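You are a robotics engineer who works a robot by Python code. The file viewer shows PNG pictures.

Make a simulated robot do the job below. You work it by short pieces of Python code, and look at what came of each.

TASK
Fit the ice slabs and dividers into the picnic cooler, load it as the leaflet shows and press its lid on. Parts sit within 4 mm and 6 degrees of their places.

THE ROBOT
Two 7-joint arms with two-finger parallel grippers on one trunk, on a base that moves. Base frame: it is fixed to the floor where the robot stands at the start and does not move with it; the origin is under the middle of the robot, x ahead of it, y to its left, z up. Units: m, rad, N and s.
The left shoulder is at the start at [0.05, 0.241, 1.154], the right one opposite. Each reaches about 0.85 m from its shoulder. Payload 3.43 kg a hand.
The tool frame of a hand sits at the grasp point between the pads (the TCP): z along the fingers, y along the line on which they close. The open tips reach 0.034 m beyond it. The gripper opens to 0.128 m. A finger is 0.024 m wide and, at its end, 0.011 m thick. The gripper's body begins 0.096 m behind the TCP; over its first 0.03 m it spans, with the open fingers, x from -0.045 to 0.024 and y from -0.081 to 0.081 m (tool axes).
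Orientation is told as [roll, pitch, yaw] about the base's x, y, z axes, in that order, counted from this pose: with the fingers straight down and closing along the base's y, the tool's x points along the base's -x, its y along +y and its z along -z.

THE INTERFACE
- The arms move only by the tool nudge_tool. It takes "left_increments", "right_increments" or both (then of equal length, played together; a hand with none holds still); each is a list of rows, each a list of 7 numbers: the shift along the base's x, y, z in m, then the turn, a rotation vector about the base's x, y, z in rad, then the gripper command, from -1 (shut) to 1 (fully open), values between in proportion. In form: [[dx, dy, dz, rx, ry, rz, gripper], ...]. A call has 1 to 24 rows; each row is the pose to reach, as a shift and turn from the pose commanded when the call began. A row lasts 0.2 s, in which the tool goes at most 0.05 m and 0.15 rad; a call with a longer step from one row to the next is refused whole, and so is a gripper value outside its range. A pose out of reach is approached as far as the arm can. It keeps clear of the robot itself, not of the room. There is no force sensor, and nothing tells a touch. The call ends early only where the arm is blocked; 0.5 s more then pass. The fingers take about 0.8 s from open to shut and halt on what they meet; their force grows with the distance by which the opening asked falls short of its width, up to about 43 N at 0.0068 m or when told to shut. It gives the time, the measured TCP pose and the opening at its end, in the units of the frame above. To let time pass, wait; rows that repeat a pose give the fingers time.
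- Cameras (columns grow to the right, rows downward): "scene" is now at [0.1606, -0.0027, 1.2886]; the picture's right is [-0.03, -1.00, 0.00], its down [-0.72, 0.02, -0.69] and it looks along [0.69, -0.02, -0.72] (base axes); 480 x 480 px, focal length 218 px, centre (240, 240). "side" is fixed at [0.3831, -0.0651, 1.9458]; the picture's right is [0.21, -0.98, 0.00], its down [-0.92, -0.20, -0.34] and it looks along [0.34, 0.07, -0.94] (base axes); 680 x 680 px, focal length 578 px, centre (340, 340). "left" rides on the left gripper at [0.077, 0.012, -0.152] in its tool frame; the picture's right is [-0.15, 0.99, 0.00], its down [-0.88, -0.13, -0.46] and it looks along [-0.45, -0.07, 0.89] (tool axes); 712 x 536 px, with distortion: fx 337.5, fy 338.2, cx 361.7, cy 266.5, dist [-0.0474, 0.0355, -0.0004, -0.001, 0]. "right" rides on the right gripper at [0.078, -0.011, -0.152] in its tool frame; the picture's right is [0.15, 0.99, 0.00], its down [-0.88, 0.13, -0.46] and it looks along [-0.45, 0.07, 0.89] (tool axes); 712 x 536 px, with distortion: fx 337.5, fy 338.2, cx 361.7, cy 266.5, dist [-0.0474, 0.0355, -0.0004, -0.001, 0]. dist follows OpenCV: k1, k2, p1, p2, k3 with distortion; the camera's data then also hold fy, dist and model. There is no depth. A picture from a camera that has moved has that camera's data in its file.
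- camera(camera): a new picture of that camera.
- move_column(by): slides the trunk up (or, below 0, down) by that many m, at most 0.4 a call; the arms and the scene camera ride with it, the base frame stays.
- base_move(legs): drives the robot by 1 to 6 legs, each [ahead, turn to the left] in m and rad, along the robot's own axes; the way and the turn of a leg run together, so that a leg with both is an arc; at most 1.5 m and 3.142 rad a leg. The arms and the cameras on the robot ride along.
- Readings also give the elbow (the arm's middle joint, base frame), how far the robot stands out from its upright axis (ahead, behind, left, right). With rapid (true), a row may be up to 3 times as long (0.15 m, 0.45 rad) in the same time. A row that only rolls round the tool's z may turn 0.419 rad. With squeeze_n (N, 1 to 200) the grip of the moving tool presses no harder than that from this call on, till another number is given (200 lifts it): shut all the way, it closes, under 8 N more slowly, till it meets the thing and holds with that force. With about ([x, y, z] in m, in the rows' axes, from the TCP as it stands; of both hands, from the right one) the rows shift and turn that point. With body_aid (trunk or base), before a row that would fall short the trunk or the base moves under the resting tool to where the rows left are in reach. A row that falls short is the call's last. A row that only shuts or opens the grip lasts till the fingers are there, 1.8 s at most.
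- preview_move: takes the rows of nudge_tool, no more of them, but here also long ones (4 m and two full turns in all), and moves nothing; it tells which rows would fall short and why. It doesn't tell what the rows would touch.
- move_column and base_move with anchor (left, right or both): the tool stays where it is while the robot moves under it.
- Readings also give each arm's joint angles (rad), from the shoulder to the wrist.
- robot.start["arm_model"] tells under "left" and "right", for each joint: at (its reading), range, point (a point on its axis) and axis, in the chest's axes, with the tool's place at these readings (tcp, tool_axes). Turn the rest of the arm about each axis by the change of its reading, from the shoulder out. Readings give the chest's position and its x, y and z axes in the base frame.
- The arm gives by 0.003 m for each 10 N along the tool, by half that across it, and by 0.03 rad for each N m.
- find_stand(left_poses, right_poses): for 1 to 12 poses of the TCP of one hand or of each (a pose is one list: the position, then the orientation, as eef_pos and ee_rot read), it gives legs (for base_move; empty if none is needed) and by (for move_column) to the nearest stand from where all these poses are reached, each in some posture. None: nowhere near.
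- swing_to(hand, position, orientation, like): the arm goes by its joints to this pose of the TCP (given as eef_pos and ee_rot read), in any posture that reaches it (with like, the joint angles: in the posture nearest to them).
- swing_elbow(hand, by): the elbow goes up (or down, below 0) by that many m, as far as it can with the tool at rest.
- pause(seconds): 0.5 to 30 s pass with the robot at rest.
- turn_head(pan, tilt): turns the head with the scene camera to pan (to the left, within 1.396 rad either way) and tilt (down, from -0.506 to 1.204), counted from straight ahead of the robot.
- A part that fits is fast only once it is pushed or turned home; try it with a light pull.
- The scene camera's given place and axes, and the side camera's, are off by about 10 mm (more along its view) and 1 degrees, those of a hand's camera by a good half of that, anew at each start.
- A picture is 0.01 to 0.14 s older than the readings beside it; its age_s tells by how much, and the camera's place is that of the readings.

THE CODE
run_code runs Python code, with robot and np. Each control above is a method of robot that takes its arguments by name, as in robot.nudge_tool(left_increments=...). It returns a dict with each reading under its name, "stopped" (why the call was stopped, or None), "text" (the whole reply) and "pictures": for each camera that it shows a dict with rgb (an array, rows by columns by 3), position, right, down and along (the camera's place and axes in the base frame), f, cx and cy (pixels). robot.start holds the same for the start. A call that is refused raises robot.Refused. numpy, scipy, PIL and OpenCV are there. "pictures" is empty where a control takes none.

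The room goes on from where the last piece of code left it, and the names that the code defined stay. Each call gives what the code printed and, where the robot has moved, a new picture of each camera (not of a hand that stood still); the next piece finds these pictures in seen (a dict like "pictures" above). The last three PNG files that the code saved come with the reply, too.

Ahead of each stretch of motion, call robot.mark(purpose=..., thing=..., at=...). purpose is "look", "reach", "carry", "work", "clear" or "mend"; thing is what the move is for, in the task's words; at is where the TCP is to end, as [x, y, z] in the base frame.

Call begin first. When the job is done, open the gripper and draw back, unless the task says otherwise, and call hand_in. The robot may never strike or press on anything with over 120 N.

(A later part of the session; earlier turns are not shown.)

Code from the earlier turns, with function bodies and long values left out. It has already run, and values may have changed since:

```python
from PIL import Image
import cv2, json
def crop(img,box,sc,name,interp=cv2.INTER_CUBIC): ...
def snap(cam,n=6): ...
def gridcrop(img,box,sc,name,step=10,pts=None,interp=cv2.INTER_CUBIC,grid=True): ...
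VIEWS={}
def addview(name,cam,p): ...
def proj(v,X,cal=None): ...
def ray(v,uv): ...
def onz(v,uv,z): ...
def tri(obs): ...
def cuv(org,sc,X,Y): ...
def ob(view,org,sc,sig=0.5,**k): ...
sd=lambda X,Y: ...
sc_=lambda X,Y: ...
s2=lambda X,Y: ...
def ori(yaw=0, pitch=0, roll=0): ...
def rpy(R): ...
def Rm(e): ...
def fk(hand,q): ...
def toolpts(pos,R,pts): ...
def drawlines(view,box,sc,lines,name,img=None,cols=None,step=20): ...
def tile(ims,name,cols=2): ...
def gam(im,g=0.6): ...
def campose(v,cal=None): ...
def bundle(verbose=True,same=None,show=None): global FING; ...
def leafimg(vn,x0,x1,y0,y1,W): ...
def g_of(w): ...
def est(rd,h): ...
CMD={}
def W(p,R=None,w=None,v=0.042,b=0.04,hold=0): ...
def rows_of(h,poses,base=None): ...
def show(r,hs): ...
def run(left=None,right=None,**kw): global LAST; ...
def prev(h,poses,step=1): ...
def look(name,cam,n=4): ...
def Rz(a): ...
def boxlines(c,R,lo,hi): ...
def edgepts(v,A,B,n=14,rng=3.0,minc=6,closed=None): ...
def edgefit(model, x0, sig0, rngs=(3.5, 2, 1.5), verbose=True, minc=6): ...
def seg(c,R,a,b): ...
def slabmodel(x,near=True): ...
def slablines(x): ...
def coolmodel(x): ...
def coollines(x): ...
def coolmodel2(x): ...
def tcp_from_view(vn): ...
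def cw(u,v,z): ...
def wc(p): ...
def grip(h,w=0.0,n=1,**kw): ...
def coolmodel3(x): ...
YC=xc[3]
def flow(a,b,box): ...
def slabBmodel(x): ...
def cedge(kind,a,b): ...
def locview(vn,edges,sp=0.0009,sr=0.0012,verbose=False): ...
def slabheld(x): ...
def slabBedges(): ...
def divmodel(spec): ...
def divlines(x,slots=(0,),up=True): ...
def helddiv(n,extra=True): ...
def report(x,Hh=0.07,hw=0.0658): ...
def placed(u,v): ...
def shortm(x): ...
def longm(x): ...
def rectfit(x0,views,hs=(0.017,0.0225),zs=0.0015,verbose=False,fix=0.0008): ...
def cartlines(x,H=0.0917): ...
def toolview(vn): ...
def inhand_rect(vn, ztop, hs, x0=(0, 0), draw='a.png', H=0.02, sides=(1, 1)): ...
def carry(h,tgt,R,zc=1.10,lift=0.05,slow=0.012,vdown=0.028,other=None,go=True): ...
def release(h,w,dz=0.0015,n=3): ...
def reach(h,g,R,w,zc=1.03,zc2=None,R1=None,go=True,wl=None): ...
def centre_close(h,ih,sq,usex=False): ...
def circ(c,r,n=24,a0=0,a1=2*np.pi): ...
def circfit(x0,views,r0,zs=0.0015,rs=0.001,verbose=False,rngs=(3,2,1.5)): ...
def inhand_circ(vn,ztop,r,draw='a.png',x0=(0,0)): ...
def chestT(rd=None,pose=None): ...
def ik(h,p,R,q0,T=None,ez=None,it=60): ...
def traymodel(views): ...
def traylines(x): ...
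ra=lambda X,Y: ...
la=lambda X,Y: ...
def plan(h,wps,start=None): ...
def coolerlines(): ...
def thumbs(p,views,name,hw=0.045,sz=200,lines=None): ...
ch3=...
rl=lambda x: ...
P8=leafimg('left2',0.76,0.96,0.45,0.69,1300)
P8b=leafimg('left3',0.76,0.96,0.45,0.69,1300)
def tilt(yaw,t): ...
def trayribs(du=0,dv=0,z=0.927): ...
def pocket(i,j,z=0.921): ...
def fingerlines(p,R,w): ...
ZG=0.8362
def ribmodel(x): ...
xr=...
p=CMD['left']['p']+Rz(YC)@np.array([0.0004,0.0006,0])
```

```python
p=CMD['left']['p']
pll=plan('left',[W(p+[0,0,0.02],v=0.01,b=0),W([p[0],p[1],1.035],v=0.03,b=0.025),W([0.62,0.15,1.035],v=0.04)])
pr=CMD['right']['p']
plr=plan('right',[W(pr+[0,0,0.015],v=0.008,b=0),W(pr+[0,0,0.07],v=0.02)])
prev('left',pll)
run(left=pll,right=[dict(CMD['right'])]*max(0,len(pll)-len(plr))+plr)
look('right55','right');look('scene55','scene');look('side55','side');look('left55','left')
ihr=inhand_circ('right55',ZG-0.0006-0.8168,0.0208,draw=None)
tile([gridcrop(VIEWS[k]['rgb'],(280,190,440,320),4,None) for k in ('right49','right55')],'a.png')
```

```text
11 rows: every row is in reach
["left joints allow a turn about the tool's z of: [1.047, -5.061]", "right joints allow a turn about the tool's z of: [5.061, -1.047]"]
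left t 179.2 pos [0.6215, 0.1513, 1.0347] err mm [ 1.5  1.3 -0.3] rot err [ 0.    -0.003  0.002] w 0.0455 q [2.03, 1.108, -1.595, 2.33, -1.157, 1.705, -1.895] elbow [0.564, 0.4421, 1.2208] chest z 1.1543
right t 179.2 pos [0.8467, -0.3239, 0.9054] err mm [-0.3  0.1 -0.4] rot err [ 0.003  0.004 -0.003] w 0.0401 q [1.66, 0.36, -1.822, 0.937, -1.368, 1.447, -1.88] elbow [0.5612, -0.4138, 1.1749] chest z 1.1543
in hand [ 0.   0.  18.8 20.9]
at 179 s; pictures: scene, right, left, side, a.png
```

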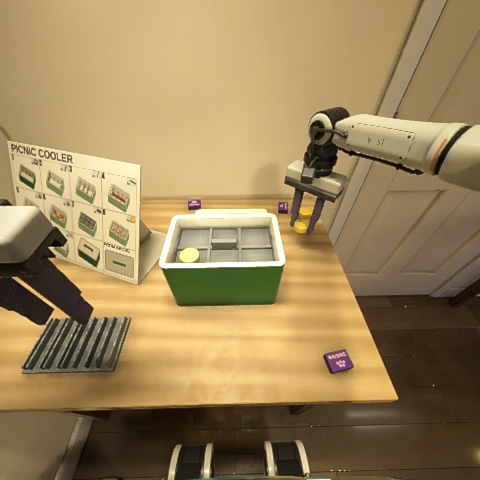

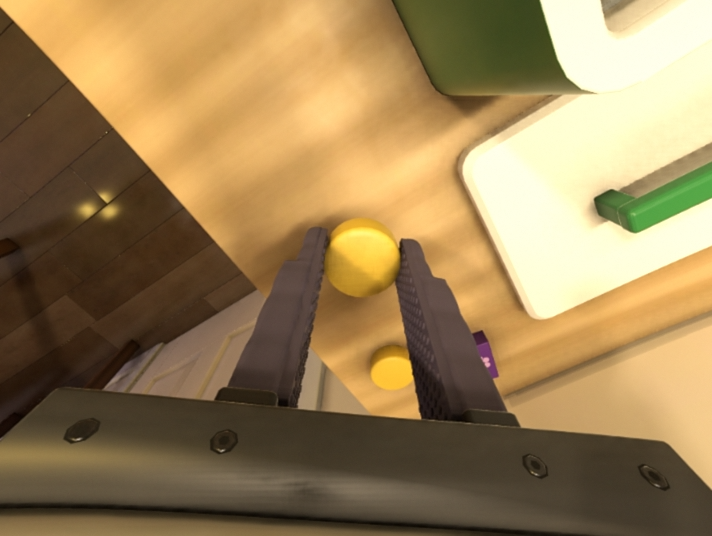

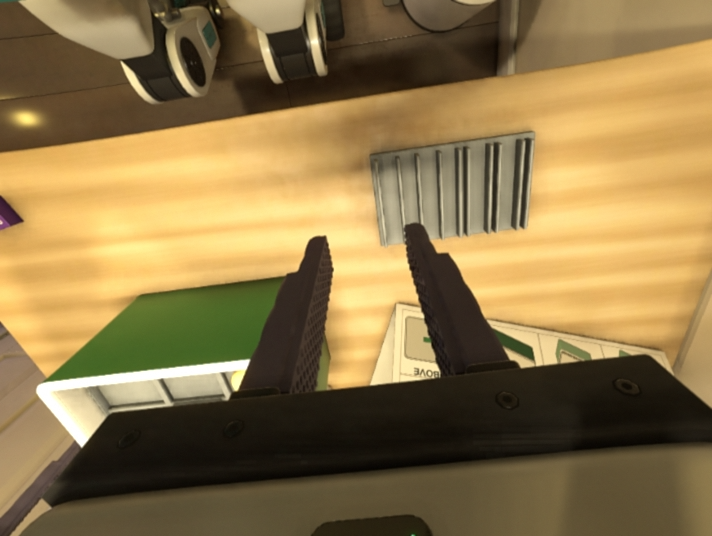

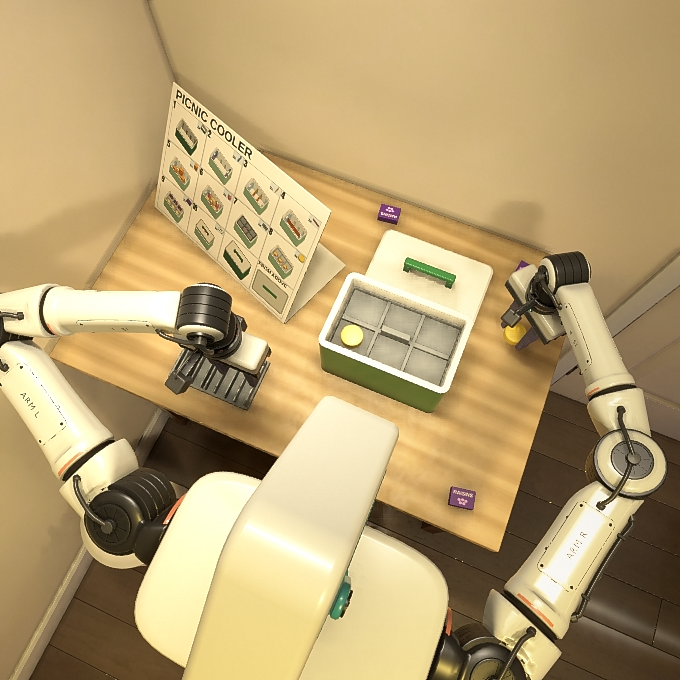

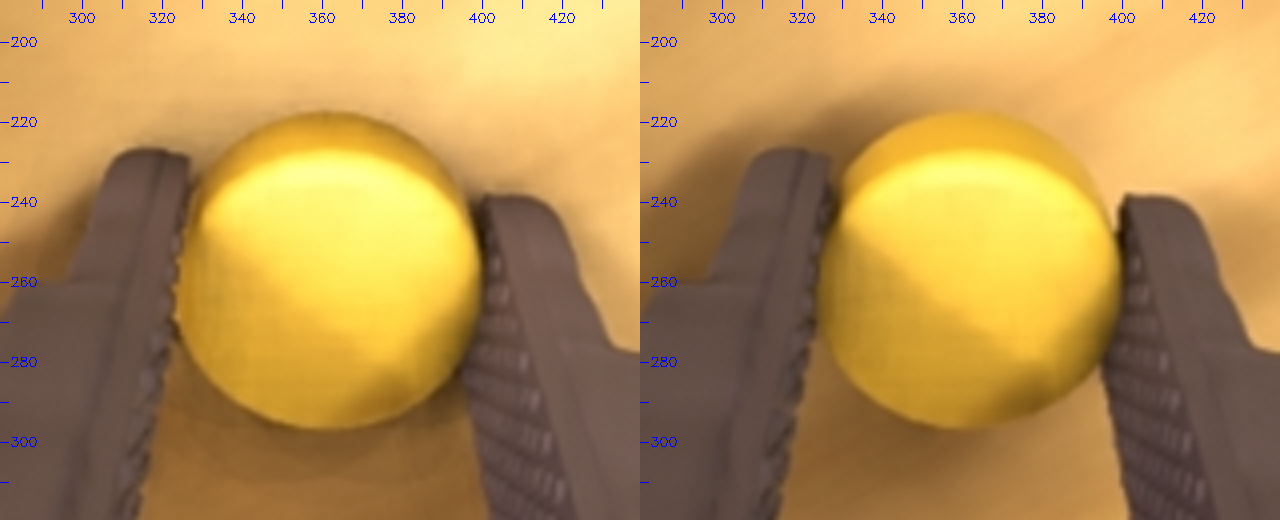

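```python
DV=-0.0005; DU=0.0
Rr=ori(YC+0.003); p=CMD['right']['p']
tr=pocket(-1,0,0.963)
robot.mark(purpose='carry',thing='cheese',at=[float(a) for a in pocket(-1,0,0.958)])
pl=plan('right',[W([p[0],p[1],1.04],v=0.028,b=0.03),W([tr[0],tr[1],1.04],Rr,v=0.032,b=0.03),W(tr+[0,0,0.012],v=0.022,b=0),W(tr,v=0.008)])
prev('right',pl)
run(right=pl)
look('right56','right');look('scene56','scene')
ih=inhand_circ('right56',ZG-0.0006-0.8168,0.0208,draw=None)
locview('right56',[('oF',-0.1,0.1),('iF',-0.1,0.1),('oL',-0.05,0.04),('oR',-0.05,0.04)],verbose=True)
print(wc(tcp_from_view('right56')[2]))
drawlines('right56',(140,120,600,420),3,trayribs(0,0,0.9265)+coolerlines()+[circ(pocket(-1,1,0.9383),0.0208)],'a.png')
```

```text
18 rows: every row is in reach
["right joints allow a turn about the tool's z of: [5.236, -1.047]"]
right t 183.4 pos [0.7419, -0.0886, 0.9641] err mm [ 0.9 -0.4  1.1] rot err [0.003 0.004 0.   ] w 0.0401 q [1.808, 0.12, -1.733, 1.407, -1.312, 1.48, -1.885] elbow [0.5793, -0.344, 1.2199] chest z 1.1513
in hand [-0.1 -0.1 18.7 21. ]
x [-0.0013  0.0005 -0.0008  0.0001  0.0001 -0.0003] 
sd [0.1 0.2 0.2 1.2 1.2 1. ] 
res [('right56', 14, 0.1), ('right56', 14, -0.2), ('right56', 13, -0.0), ('right56', 14, -0.1)]
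right56 d [-1.3  0.5 -0.8  0.1  0.1 -0.3]
[-0.0332 -0.0014  0.963 ]
at 183 s; pictures: scene, right, side, a.png
```

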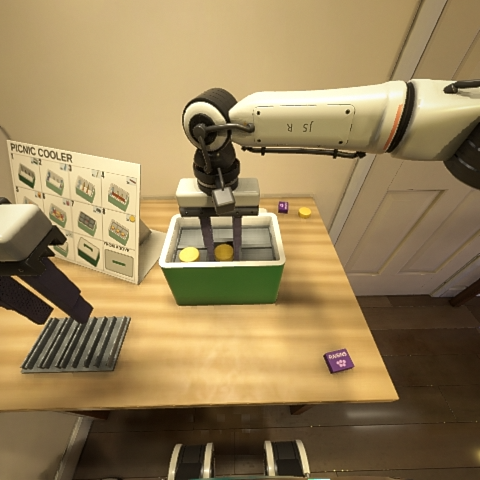

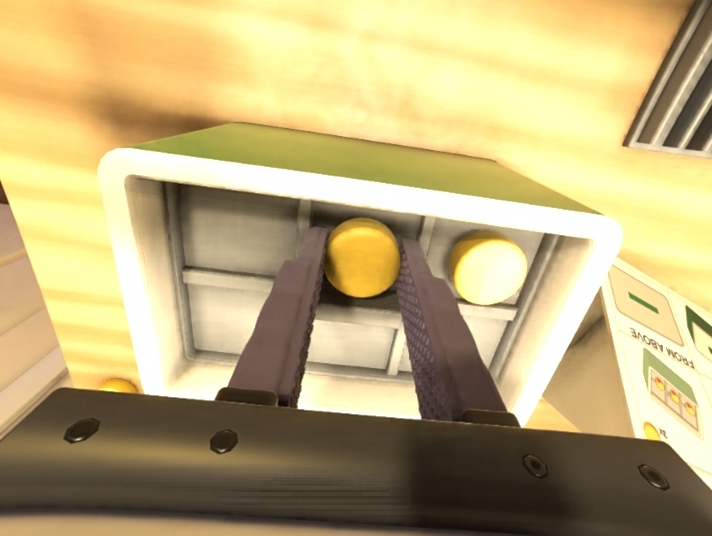

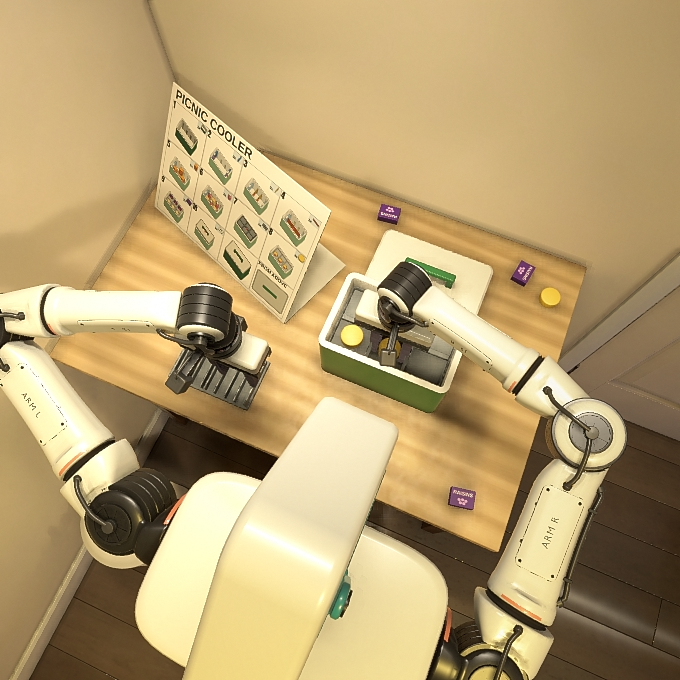

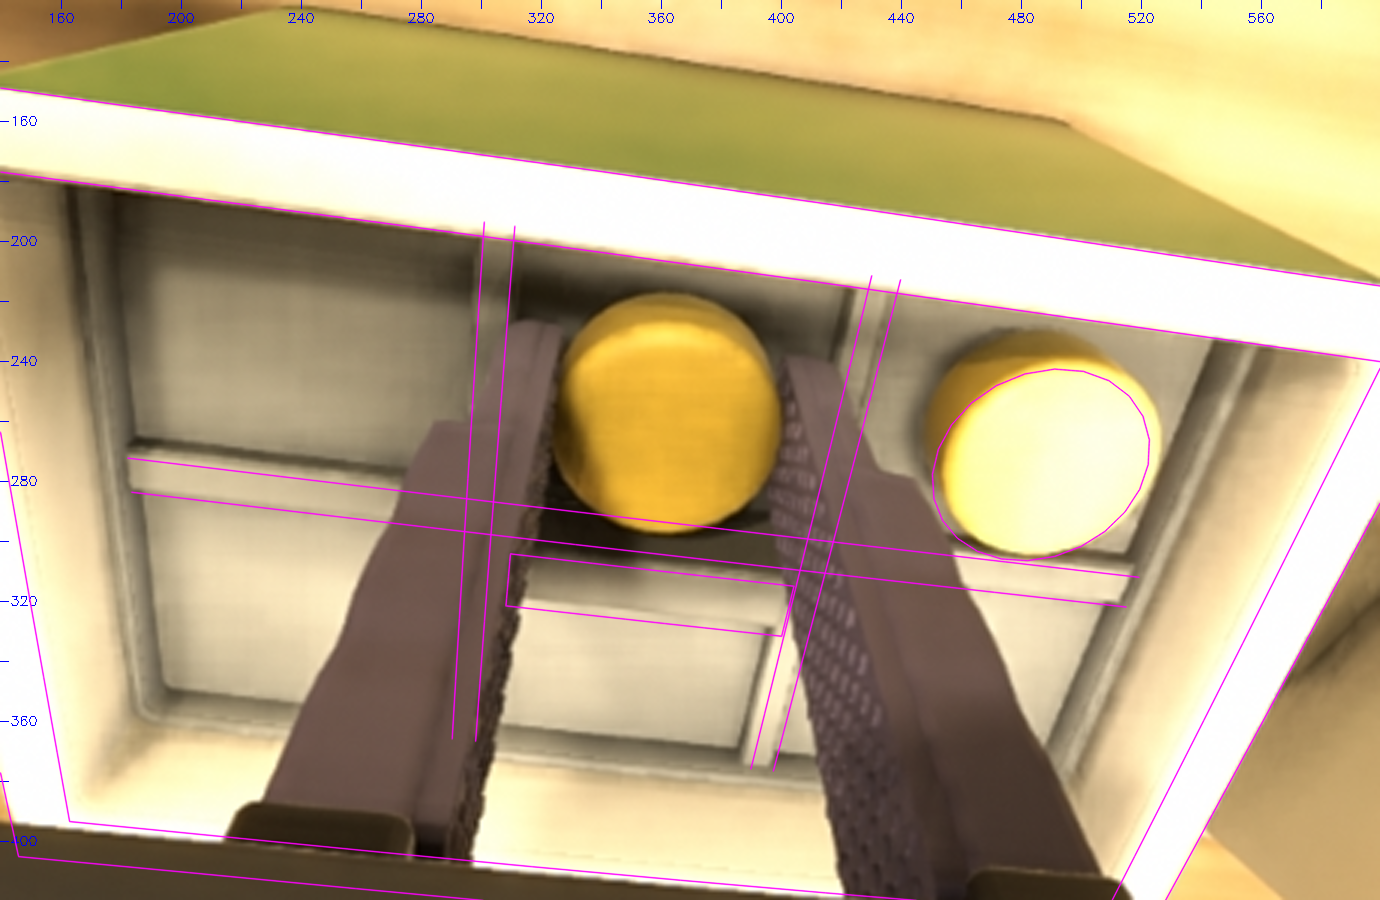

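```python
locview('left54',[('oF',-0.09,0.1),('iF',-0.09,0.1),('oL',-0.05,0.06),('iL',-0.05,0.03),('oR',-0.05,0.04)])
for vn in ('scene55','scene56'): locview(vn,[('oF',-0.1,0.1),('iF',-0.1,0.1),('oL',-0.06,0.06),('oR',-0.06,0.06),('bF',-0.1,0.1)])
locview('side55',[('oF',-0.1,0.1),('iF',-0.1,0.1),('oL',-0.06,0.06),('oR',-0.06,0.06)])
p0=cw(-0.034,0.0725,0.938)
for vs_ in (['right56','left54','side55','scene55','scene56'],['right56'],['left54'],['side55'],['scene55']):
    c=circfit(p0,vs_,0.0208,zs=0.0015 if len(vs_)>1 else 0.0003); print(vs_,np.round(wc(c[:3]),4),round(c[3],4))
def ribmodel2(x):
    du,dv,z,c,hw,lw,zf,yw=x; E=[e for e in ribmodel(x) if e[0]!='right43']
    def P(u,v,zz): return cw(du+u-yw*v,dv+v+yw*u,zz)
    vn='right56'
    E+=[(vn,P(-0.062,c+s*hw,z),P(-0.045,c+s*hw,z)) for s in (-1,1)]+[(vn,P(0.03,c+s*hw,z),P(0.058,c+s*hw,z)) for s in (-1,1)]+[(vn,P(0.03,c-hw,zf),P(0.058,c-hw,zf))]
    E+=[(vn,P(-0.062,-c-hw,z),P(-0.03,-c-hw,z))]
    E+=[(vn,P(s*lw,-0.1,z),P(s*lw,-0.06,z)) for s in (-1,1)]+[(vn,P(lw,0.07,z),P(lw,0.10,z))]
    return E
xr=edgefit(ribmodel2,[-0.001,-0.0015,0.9255,0.0354,0.003,0.004,0.9205,0],[.001,.001,.002,.001,.001,.001,.002,.005],rngs=(2.5,1.8,1.5),minc=3)
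drawlines('right56',(160,170,560,400),3.4,[e[1:3] for e in ribmodel2(xr) if e[0]=='right56'],'a.png')
# leaflet pitch
for im in (P8,P8b):
    f=im.astype(float); m=(f[...,0]>200)&(f[...,2]<120)
    from scipy import ndimage
    m=ndimage.binary_fill_holes(ndimage.binary_closing(m,iterations=6)); lab,n=ndimage.label(m)
    print([(np.round(ndimage.center_of_mass(lab==i)[::-1],1),int((lab==i).sum())) for i in range(1,n+1) if (lab==i).sum()>3000])
d=np.array([235,75.5]); d/=np.linalg.norm(d)
import matplotlib; matplotlib.use('Agg'); import matplotlib.pyplot as plt
fig,ax=plt.subplots(3,1,figsize=(13,10))
for a,o in zip(ax,((200,240),(200,280),(130,480))):
    t=np.arange(-40,980); g=cv2.cvtColor(P8,cv2.COLOR_RGB2GRAY).astype(float)
    pr=np.mean([ndimage.map_coordinates(g,[o[1]+t*d[1]-k*0.93,o[0]+t*d[0]+k*0.367],order=1) for k in range(-14,15)],0)
    a.plot(o[0]+t*d[0],pr); a.set_xticks(np.arange(100,1150,50)); a.grid()
plt.tight_layout(); plt.savefig('b.png')
```

```text
left54 d [-0.4 -0.1  0.6 -0.2 -0.1 -0.1]
scene55 d [ 0.2 -0.1 -0.1 -0.1 -0.1 -0. ]
scene56 d [ 0.2 -0.2 -0.1 -0.1 -0.1 -0.1]
side55 d [-0.  -0.  -0.1 -0.1  0.1  0.1]
['right56', 'left54', 'side55', 'scene55', 'scene56'] [-0.0345  0.0723  0.9394] 0.021
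['right56'] [-0.0341  0.073   0.938 ] 0.0212
['left54'] [-0.0331  0.0719  0.938 ] 0.021
['side55'] [-0.0336  0.0728  0.938 ] 0.0208
['scene55'] [-0.0337  0.0728  0.938 ] 0.021
x [-0.0019 -0.0011  0.9264  0.0349  0.0031  0.0046  0.9203  0.    ] 
sd [0.3 0.1 0.4 0.1 0.1 0.1 0.5 1.3] 
res [('left52', 14, -0.3), ('left52', 14, -0.5), ('left52', 14, 0.2), ('left52', 13, 0.5), ('left52', 14, 0.3), ('left52', 14, -0.5), ('left52', 14, -0.4), ('left52', 13, -0.2), ('left46', 14, 0.1), ('left46', 14, -0.1), ('left46', 14, 0.8), ('left46', 14, 0.3), ('left46', 14, 0.1), ('left46', 14, -0.6), ('left46', 14, 0.2), ('left46', 14, 0.3), ('left46', 14, 0.0), ('left46', 14, -0.1), ('right56', 10, 0.6), ('right56', 11, -0.3), ('right56', 14, -0.0), ('right56', 14, 0.2), ('right56', 0, None), ('right56', 10, -0.2), ('right56', 14, 0.3), ('right56', 14, -0.2), ('right56', 14, -0.1)]
[(array([343.8, 432.5]), 14121), (array([579.6, 512.3]), 13893), (array([813.7, 587.7]), 14935)]
[(array([340.1, 436.1]), 14144), (array([574.8, 509. ]), 13557), (array([809.8, 584.4]), 13792)]
Traceback (most recent call last):
  File "code104", line 24, in <module>
    import matplotlib; matplotlib.use('Agg'); import matplotlib.pyplot as plt
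    ^^^^^^^^^^^^^^^^^
ModuleNotFoundError: No module named 'matplotlib'
at 183 s; pictures: a.png
```

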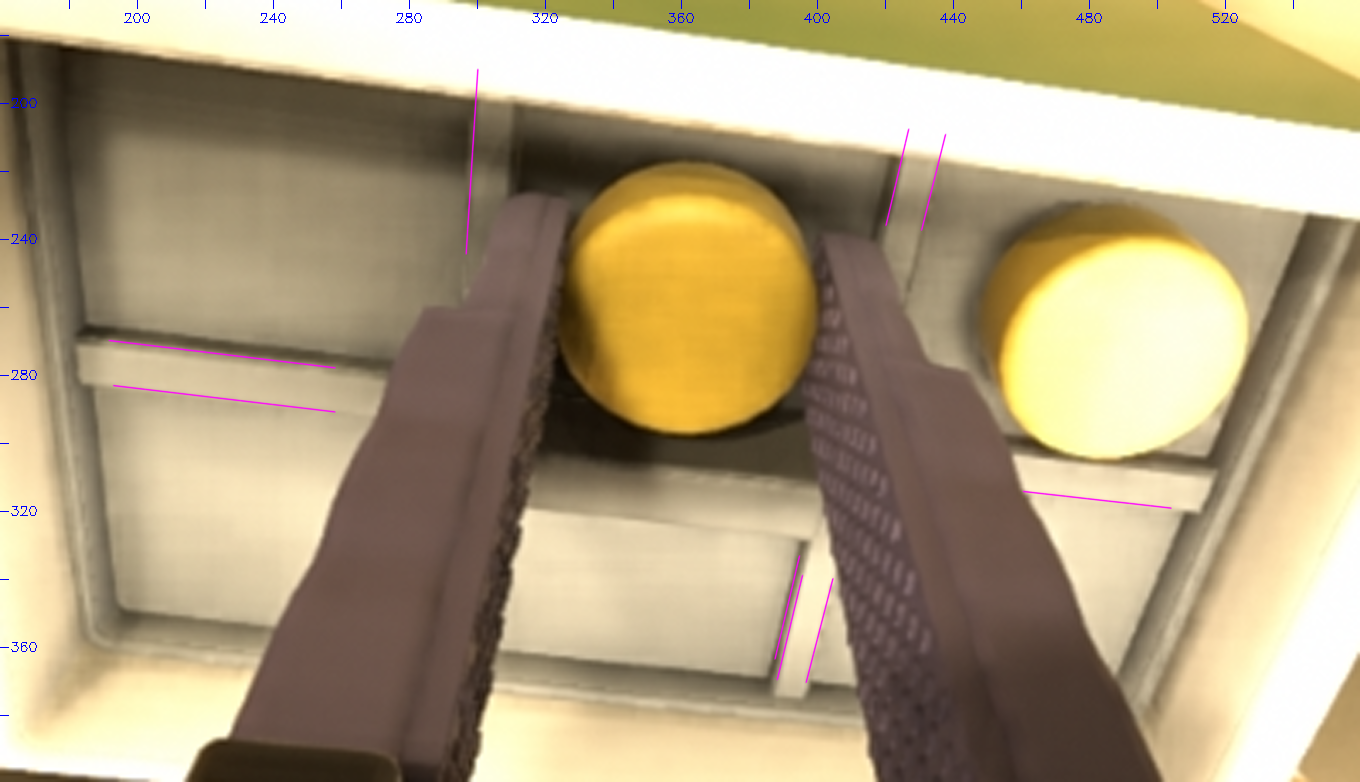

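```python
g=cv2.cvtColor(P8,cv2.COLOR_RGB2GRAY).astype(float)
ev=np.array([234.9,76.0]); ev/=np.linalg.norm(ev); eu=np.array([0.367,-0.93])
# shear the panel so that the cooler's axes are the picture's axes
def unshear(im,o=(100,520),W_=1000,H_=620):
    a,b=np.meshgrid(np.arange(W_)-30,np.arange(H_)[::-1]-60)
    X=o[0]+a*ev[0]+b*eu[0]; Y=o[1]+a*ev[1]+b*eu[1]
    return cv2.remap(im,X.astype(np.float32),Y.astype(np.float32),cv2.INTER_CUBIC)
U=unshear(P8); Ub=unshear(P8b)
G=cv2.cvtColor(U,cv2.COLOR_RGB2GRAY).astype(float); Gb=cv2.cvtColor(Ub,cv2.COLOR_RGB2GRAY).astype(float)
im=gridcrop(U,(0,0,1000,620),1.4,None,step=25)
Image.fromarray(im).save('a.png')
def shift(pr,a,b,guess):
    t=np.arange(a,b); A=pr[t]-pr[t].mean(); best=[]
    for s in np.arange(guess-20,guess+20,0.25):
        B=np.interp(t+s,np.arange(len(pr)),pr); B=B-B.mean(); best.append(((A@B)/np.linalg.norm(A)/np.linalg.norm(B),s))
    return max(best)
for nm,GG,rows in (('back',G,(190,280)),('front',G,(480,505)),('frontb',Gb,(480,505))):
    pr=GG[rows[0]:rows[1]].mean(0); print(nm,shift(pr,345,455,245), np.round(pr[::10]).astype(int).tolist())
print('cheese pitch along v',np.hypot(234.9,76))
```

```text
back (np.float64(0.9494193088737495), np.float64(240.5)) [243, 243, 243, 243, 238, 220, 208, 218, 228, 222, 208, 198, 179, 155, 151, 166, 182, 188, 188, 188, 188, 188, 188, 188, 188, 188, 188, 188, 188, 188, 188, 188, 188, 187, 187, 188, 183, 168, 156, 156, 158, 169, 183, 187, 187, 187, 187, 187, 187, 187, 187, 188, 187, 188, 188, 188, 188, 188, 188, 186, 181, 170, 166, 157, 151, 171, 186, 187, 187, 187, 187, 187, 187, 187, 187, 188, 188, 187, 188, 188, 188, 188, 188, 188, 188, 188, 178, 166, 180, 214, 233, 207, 162, 146, 151, 164, 187, 212, 232, 241]
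front (np.float64(0.9650354180873955), np.float64(242.25)) [242, 242, 241, 241, 236, 219, 208, 213, 217, 211, 204, 195, 176, 157, 159, 173, 185, 186, 183, 177, 170, 163, 161, 161, 157, 155, 161, 172, 183, 188, 188, 187, 187, 187, 187, 185, 175, 166, 160, 150, 157, 178, 185, 181, 175, 168, 160, 154, 153, 157, 157, 168, 188, 191, 188, 188, 188, 188, 187, 183, 172, 166, 159, 149, 153, 170, 185, 185, 180, 174, 165, 157, 154, 159, 161, 157, 169, 185, 189, 189, 189, 188, 188, 188, 189, 187, 177, 163, 185, 226, 225, 188, 155, 146, 148, 149, 149, 149, 149, 147]
frontb (np.float64(0.930707762581012), np.float64(240.25)) [239, 240, 239, 240, 227, 200, 206, 223, 212, 202, 205, 185, 154, 147, 165, 182, 186, 185, 182, 177, 170, 163, 159, 162, 166, 161, 165, 181, 187, 186, 185, 185, 185, 185, 185, 179, 162, 154, 159, 153, 164, 180, 185, 181, 173, 164, 158, 157, 161, 163, 162, 172, 184, 186, 185, 185, 185, 185, 184, 176, 163, 162, 158, 148, 163, 183, 186, 184, 180, 174, 167, 163, 161, 165, 164, 163, 177, 186, 187, 186, 186, 186, 187, 187, 187, 176, 155, 172, 218, 231, 198, 161, 147, 147, 148, 148, 148, 148, 146, 143]
cheese pitch along v 246.88865911580467
at 183 s; pictures: a.png
```

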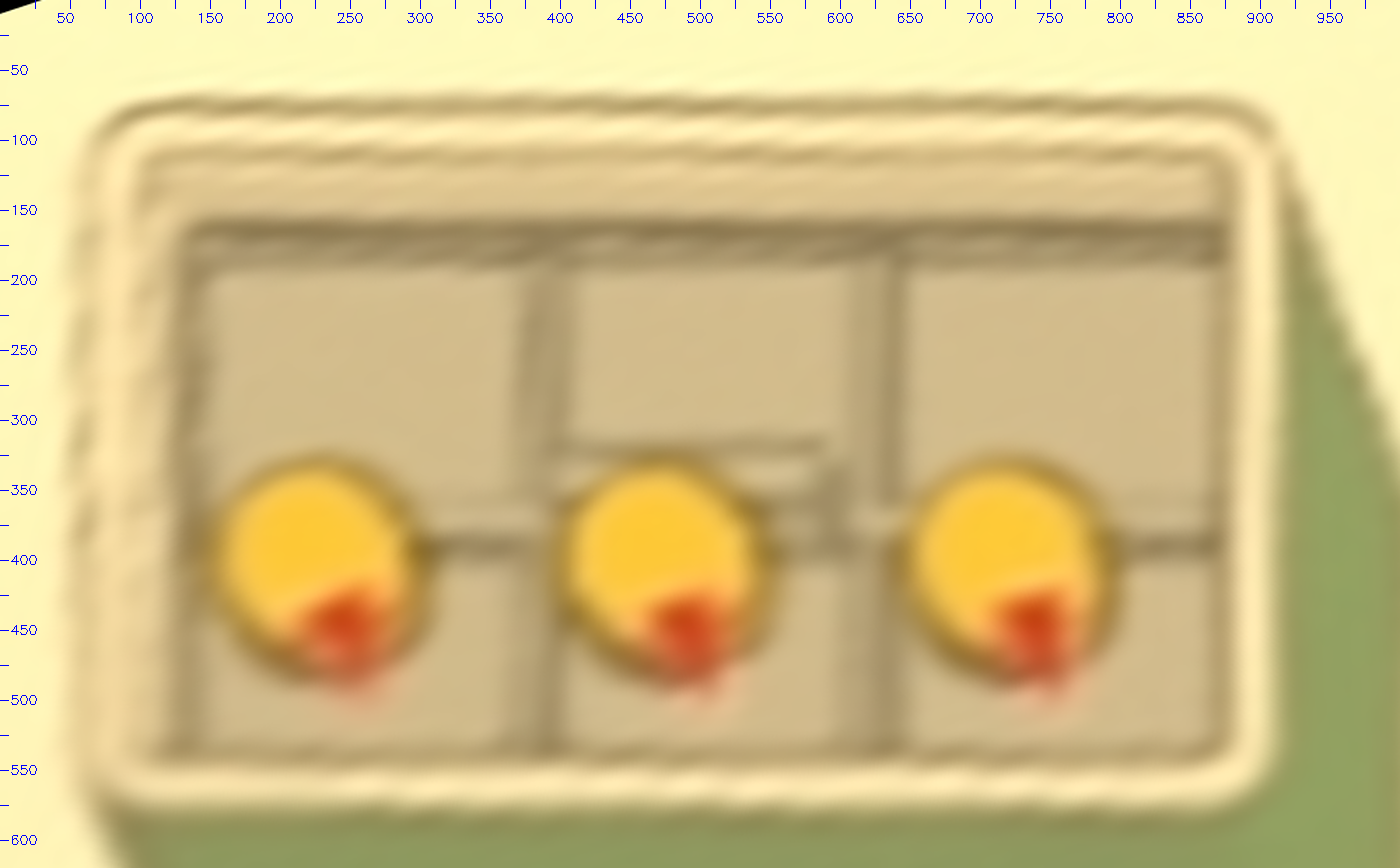

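```python
DU,DV=-0.0008,-0.0007
def pocket(i,j,z=0.9215): return cw(DU+i*0.0325,DV+j*0.0718,z)
q=dict(CMD['right']); q['p']=q['p']+Rz(YC)@np.array([0,0.0004,-0.0023])
run(right=[q])
robot.mark(purpose='clear',thing='cheese',at=[float(a) for a in pocket(-1,0,1.03)])
run(right=[dict(q,w=0.045)]*3)
look('right57','right')
locview('right57',[('oF',-0.1,0.1),('iF',-0.1,0.1),('oL',-0.05,0.04),('oR',-0.05,0.04)])
print(wc(tcp_from_view('right57')[2]))
c=circfit(pocket(-1,0,0.9385),['right57'],0.0209,zs=0.0004); print(np.round(wc(c[:3]),4),c[3])
drawlines('right57',(160,170,560,400),3.4,[e[1:3] for e in ribmodel2(xr) if e[0]=='right56']+[circ(c[:3],c[3])],'a.png')
```

```text
["right joints allow a turn about the tool's z of: [5.236, -1.047]"]
right t 183.9 pos [0.7419, -0.0877, 0.9626] err mm [0.8 0.1 1.9] rot err [0.003 0.004 0.   ] w 0.0401 q [1.805, 0.117, -1.735, 1.405, -1.314, 1.477, -1.883] elbow [0.5809, -0.3395, 1.2201] chest z 1.1513
["right joints allow a turn about the tool's z of: [5.236, -1.047]"]
right t 185.3 pos [0.7419, -0.0876, 0.9626] err mm [0.8 0.2 1.9] rot err [-0.    -0.001 -0.001] w 0.0448 q [1.806, 0.117, -1.737, 1.407, -1.318, 1.477, -1.88] elbow [0.5809, -0.3395, 1.2201] chest z 1.1513
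right57 d [-1.1  0.5 -0.8  0.   0.1  0.3]
[-0.0333 -0.0004  0.9614]
[-0.0332  0.0005  0.9385] 0.020911654493251584
at 185 s; pictures: scene, right, side, a.png
```

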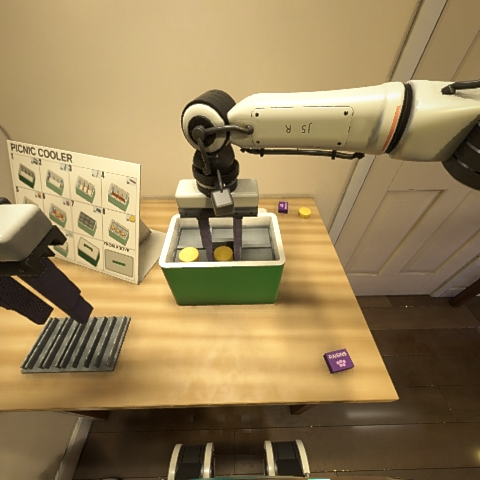

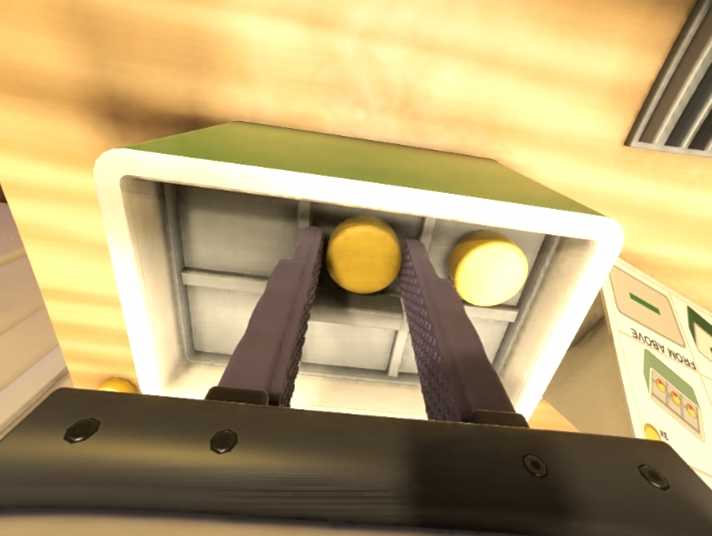

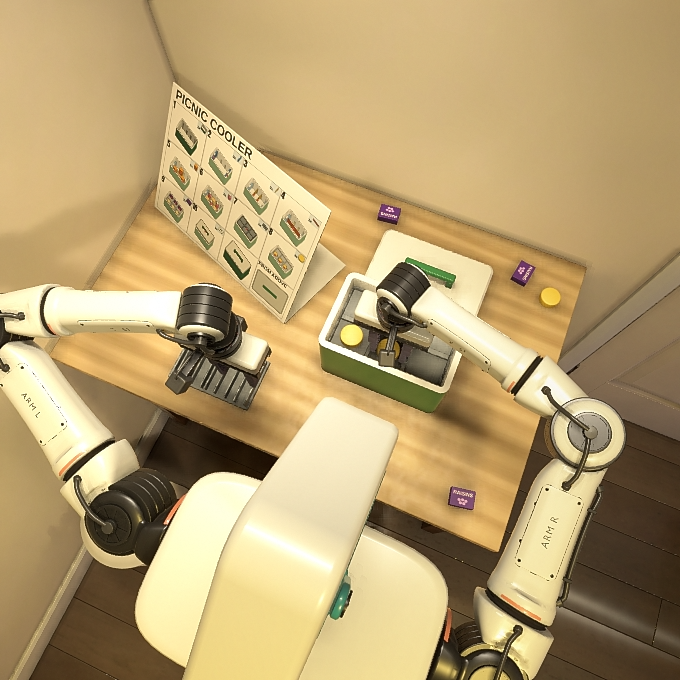

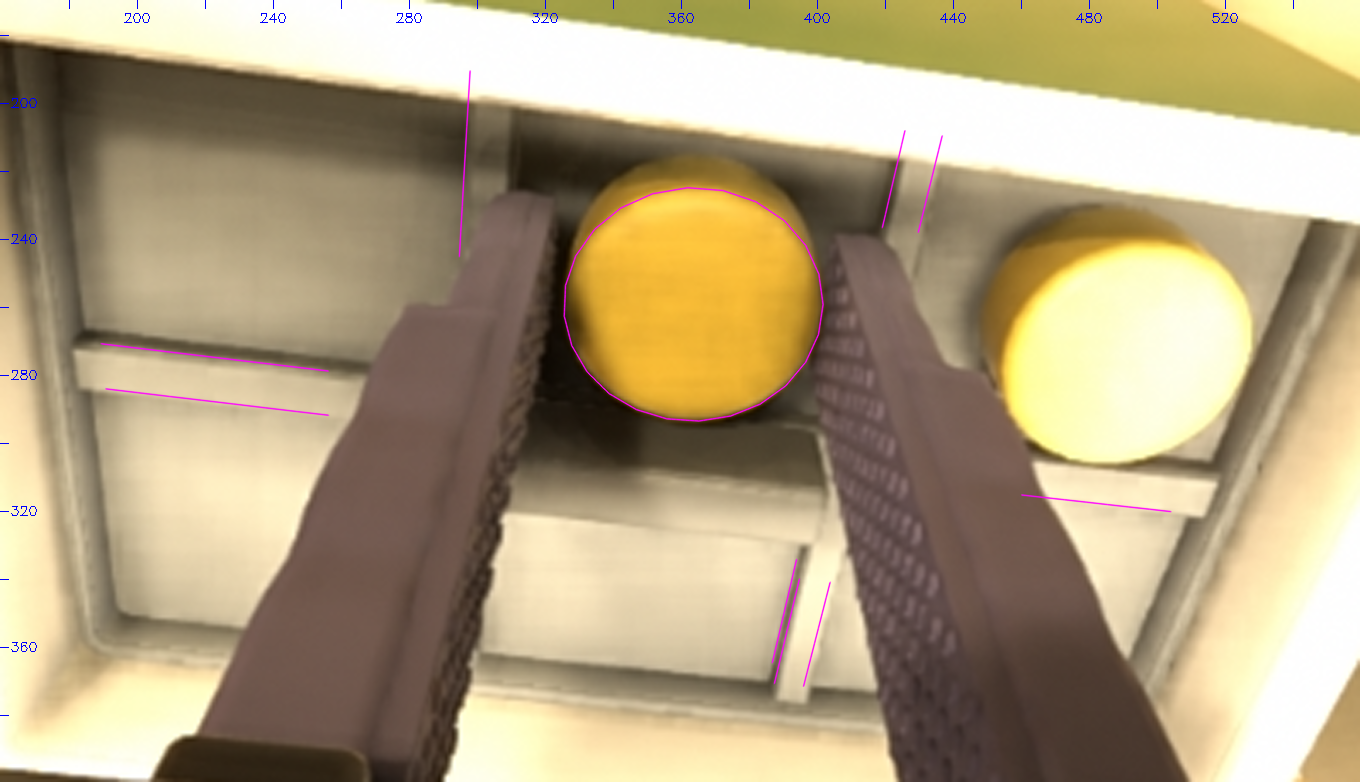

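```python
def leanpose(c,yaw,t,d,zc):
    R=tilt(yaw,t); f=Rz(yaw)[:,0]
    corner=np.array([c[0],c[1],zc])-d*f
    return corner-0.034*R[:,2]-0.0116*R[:,0],R
T3=0.45
g3,R3=leanpose(ch3,YC-0.1,T3,0.005,0.8012)
p=CMD['right']['p']
pl=plan('right',[W(p+[0,0,0.018],v=0.009,b=0),W([p[0],p[1],1.03],v=0.03,b=0.025),W([g3[0]-0.03,g3[1]+0.01,1.0],R3,0.056,b=0.05),W(g3+[0,0,0.05],v=0.03,b=0.02),W(g3+[0,0,0.018],v=0.02,b=0),W(g3+[0,0,0.003],v=0.008)])
prev('right',pl); print(g3); print(np.round([list(wc(q['p']))+[q['w']] for q in pl],3))
print(robot.preview_move(right_increments=rows_of('right',[dict(p=g3+0.008*Rz(YC)[:,0],R=R3,w=0.056)]))['text'])
```

```text
21 rows: every row is in reach
[ 0.965  -0.4007  0.8369]
[[-0.032 -0.     0.965  0.045]
 [-0.032 -0.     0.974  0.045]
 [-0.032 -0.     0.992  0.045]
 [-0.03  -0.002  1.02   0.045]
 [-0.006 -0.028  1.027  0.056]
 [ 0.021 -0.057  1.023  0.056]
 [ 0.049 -0.086  1.02   0.056]
 [ 0.076 -0.115  1.017  0.056]
 [ 0.103 -0.144  1.014  0.056]
 [ 0.131 -0.173  1.01   0.056]
 [ 0.158 -0.202  1.007  0.056]
 [ 0.185 -0.231  1.003  0.056]
 [ 0.211 -0.254  0.987  0.056]
 [ 0.224 -0.262  0.963  0.056]
 [ 0.232 -0.264  0.936  0.056]
 [ 0.24  -0.265  0.909  0.056]
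 [ 0.245 -0.266  0.883  0.056]
 [ 0.246 -0.266  0.864  0.056]
 [ 0.246 -0.266  0.851  0.056]
 [ 0.246 -0.266  0.843  0.056]
 [ 0.246 -0.266  0.84   0.056]]
every row is in reach
at 185 s; pictures: scene, side
```

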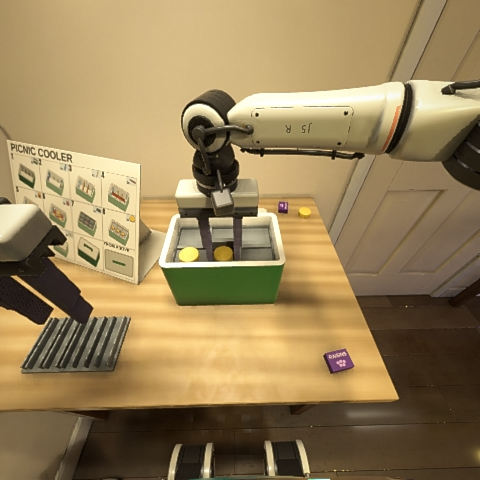

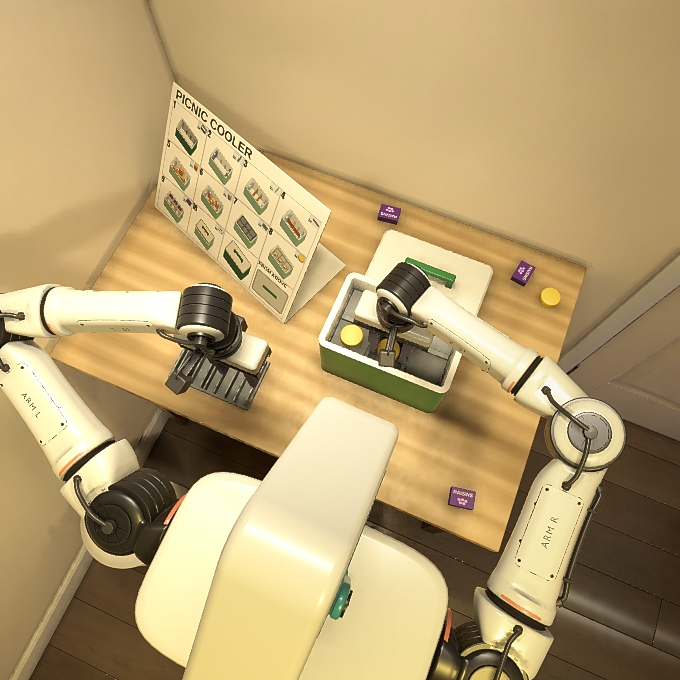

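```python
robot.mark(purpose='reach',thing='cheese',at=[float(a) for a in g3])
run(right=pl)
look('right58','right');look('scene58','scene');look('side58','side')
def rel_circ(vn,p0,r=0.0209):
    c=circfit(p0,[vn],r,zs=0.0003,rs=0.0003,rngs=(6,4,2,1.5))
    tp,rp,_=tcp_from_view(vn); Rv=Rm(rp)
    return c,Rv.T@(c[:3]-tp),tp,Rv
c,ih,tp,Rv=rel_circ('right58',[ch3[0],ch3[1],0.8168])
print(np.round(c,4),np.round(ih*1000,1),tp,'corner',tp+Rv@[0.0116,0,0.034])
drawlines('right58',(260,160,480,340),5,[circ(c[:3],c[3])]+fingerlines(tp,Rv,0.056),'a.png')
drawlines('scene58',(275,185,335,235),16,[circ([c[0],c[1],z],c[3]) for z in (0.8,0.8168)]+fingerlines(tp,Rv,0.056),'b.png')
```

```text
["right joints allow a turn about the tool's z of: [5.585, -0.349]"]
right t 189.9 pos [0.9657, -0.4001, 0.8397] err mm [ 0.7  0.6 -0.2] rot err [0.005 0.002 0.002] w 0.056 q [1.461, 0.267, -1.787, 0.578, -1.634, 0.942, -2.642] elbow [0.577, -0.3856, 1.1175] chest z 1.1539
[ 0.9751 -0.4035  0.8169  0.0212] [-0.1 -0.5 26.1] [ 0.9642 -0.3998  0.8403] corner [ 0.9684 -0.401   0.8046]
at 190 s; pictures: scene, right, side, a.png, b.png
```

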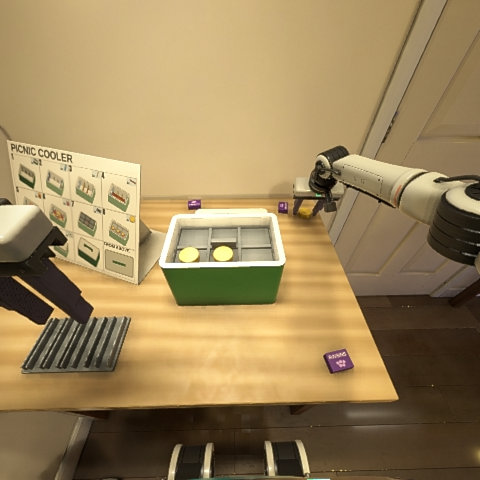

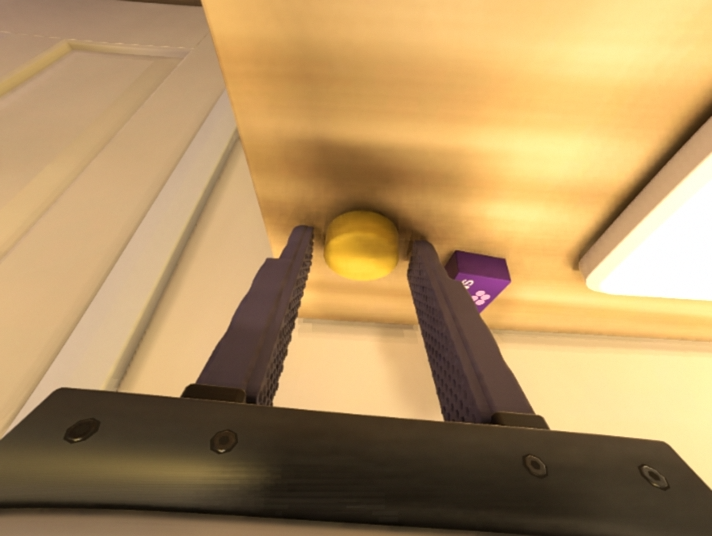

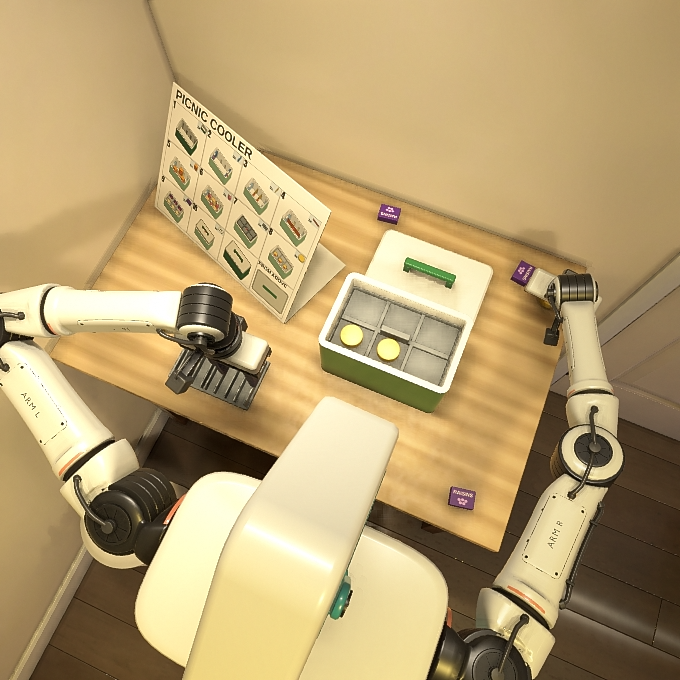

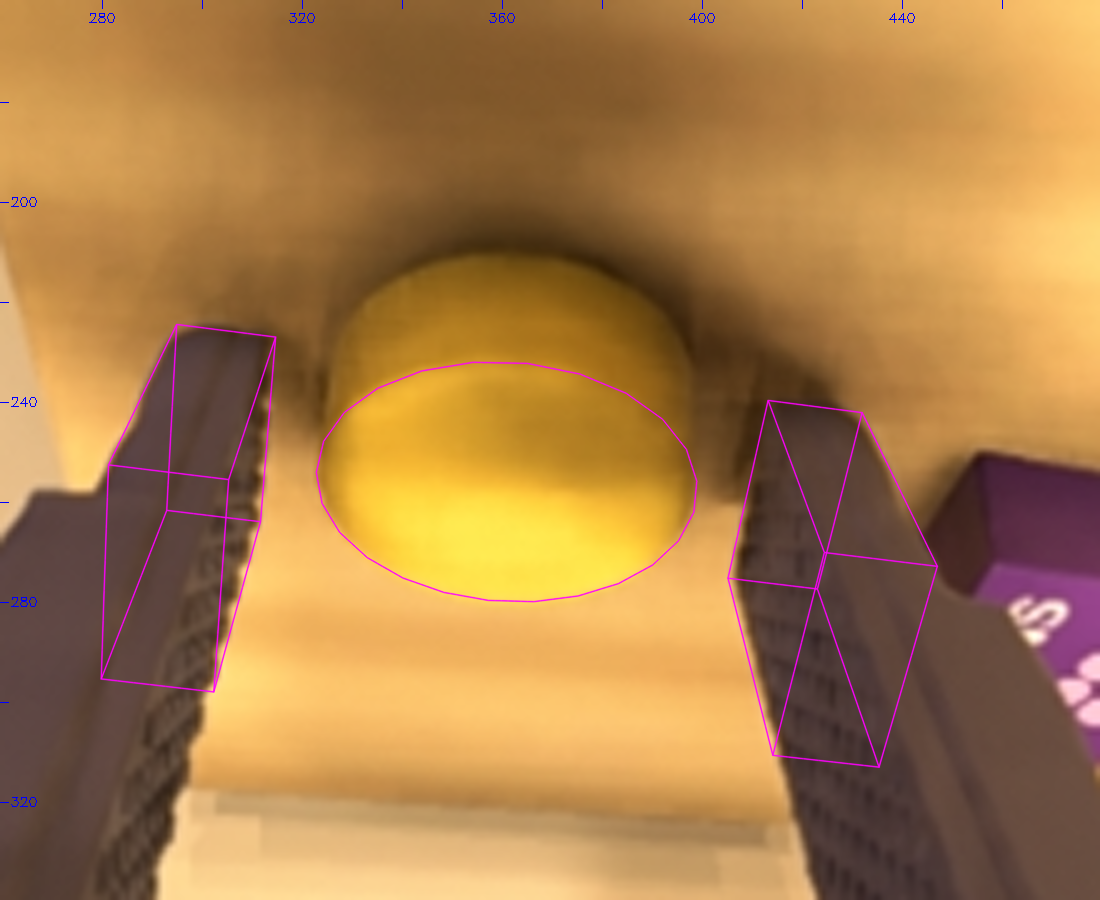

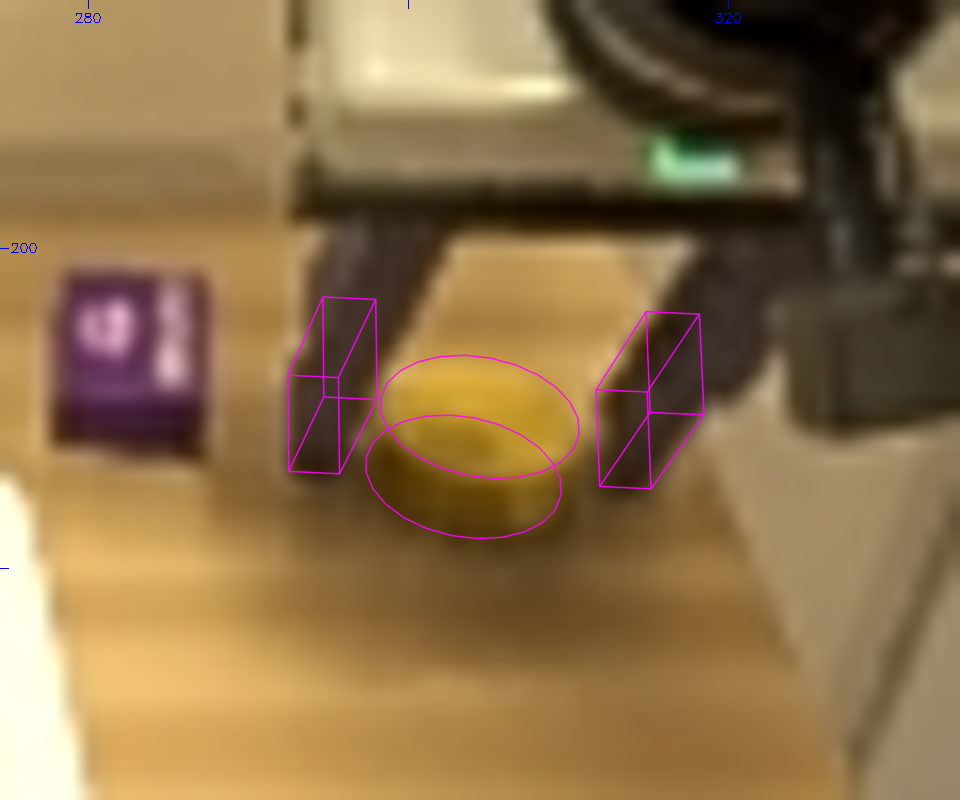

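```python
q=dict(CMD['right']); q['p']=q['p']+Rz(YC-0.1)@np.array([0.0018,-0.0004,-0.0036])
run(right=[q,dict(q,w=0.0)],squeeze_n=24)
look('right59','right')
c,ih3,tp,Rv=rel_circ('right59',[ch3[0],ch3[1],0.8168]); print(np.round(c,4),np.round(ih3*1000,1),tp,'corner',tp+Rv@[0.0116,0,0.034])
p=CMD['right']['p']
robot.mark(purpose='carry',thing='cheese',at=[float(a) for a in pocket(-1,-1,0.958)])
f=Rz(YC)[:,0]
run(right=plan('right',[W(p+[0,0,0.012]-0.002*f,v=0.006,b=0),W(p+[0,0,0.035]-0.02*f+[0,0.005,0],v=0.015)]))
look('right60','right')
tile([gridcrop(gam(VIEWS[k]['rgb'],0.7),(280,190,440,320),4,None) for k in ('right59','right60')],'a.png')
```

```text
["right joints allow a turn about the tool's z of: [5.585, -0.349]"]
right t 191.2 pos [0.9659, -0.4023, 0.8356] err mm [-0.7 -0.7 -0.7] rot err [ 0.003 -0.001  0.002] w 0.0403 q [1.452, 0.258, -1.784, 0.555, -1.63, 0.935, -2.656] elbow [0.5734, -0.3857, 1.1133] chest z 1.1539
[ 0.9746 -0.4039  0.8169  0.0211] [-0.7  0.1 22. ] [ 0.9647 -0.4011  0.8364] corner [ 0.9689 -0.4023  0.8007]
["right joints allow a turn about the tool's z of: [5.411, -0.524]"]
right t 192.9 pos [0.9471, -0.3919, 0.8713] err mm [0.1 0.9 0. ] rot err [ 0.004 -0.    -0.   ] w 0.0403 q [1.566, 0.386, -1.862, 0.855, -1.655, 0.976, -2.477] elbow [0.5592, -0.4226, 1.1448] chest z 1.1536
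at 193 s; pictures: scene, right, side, a.png
```

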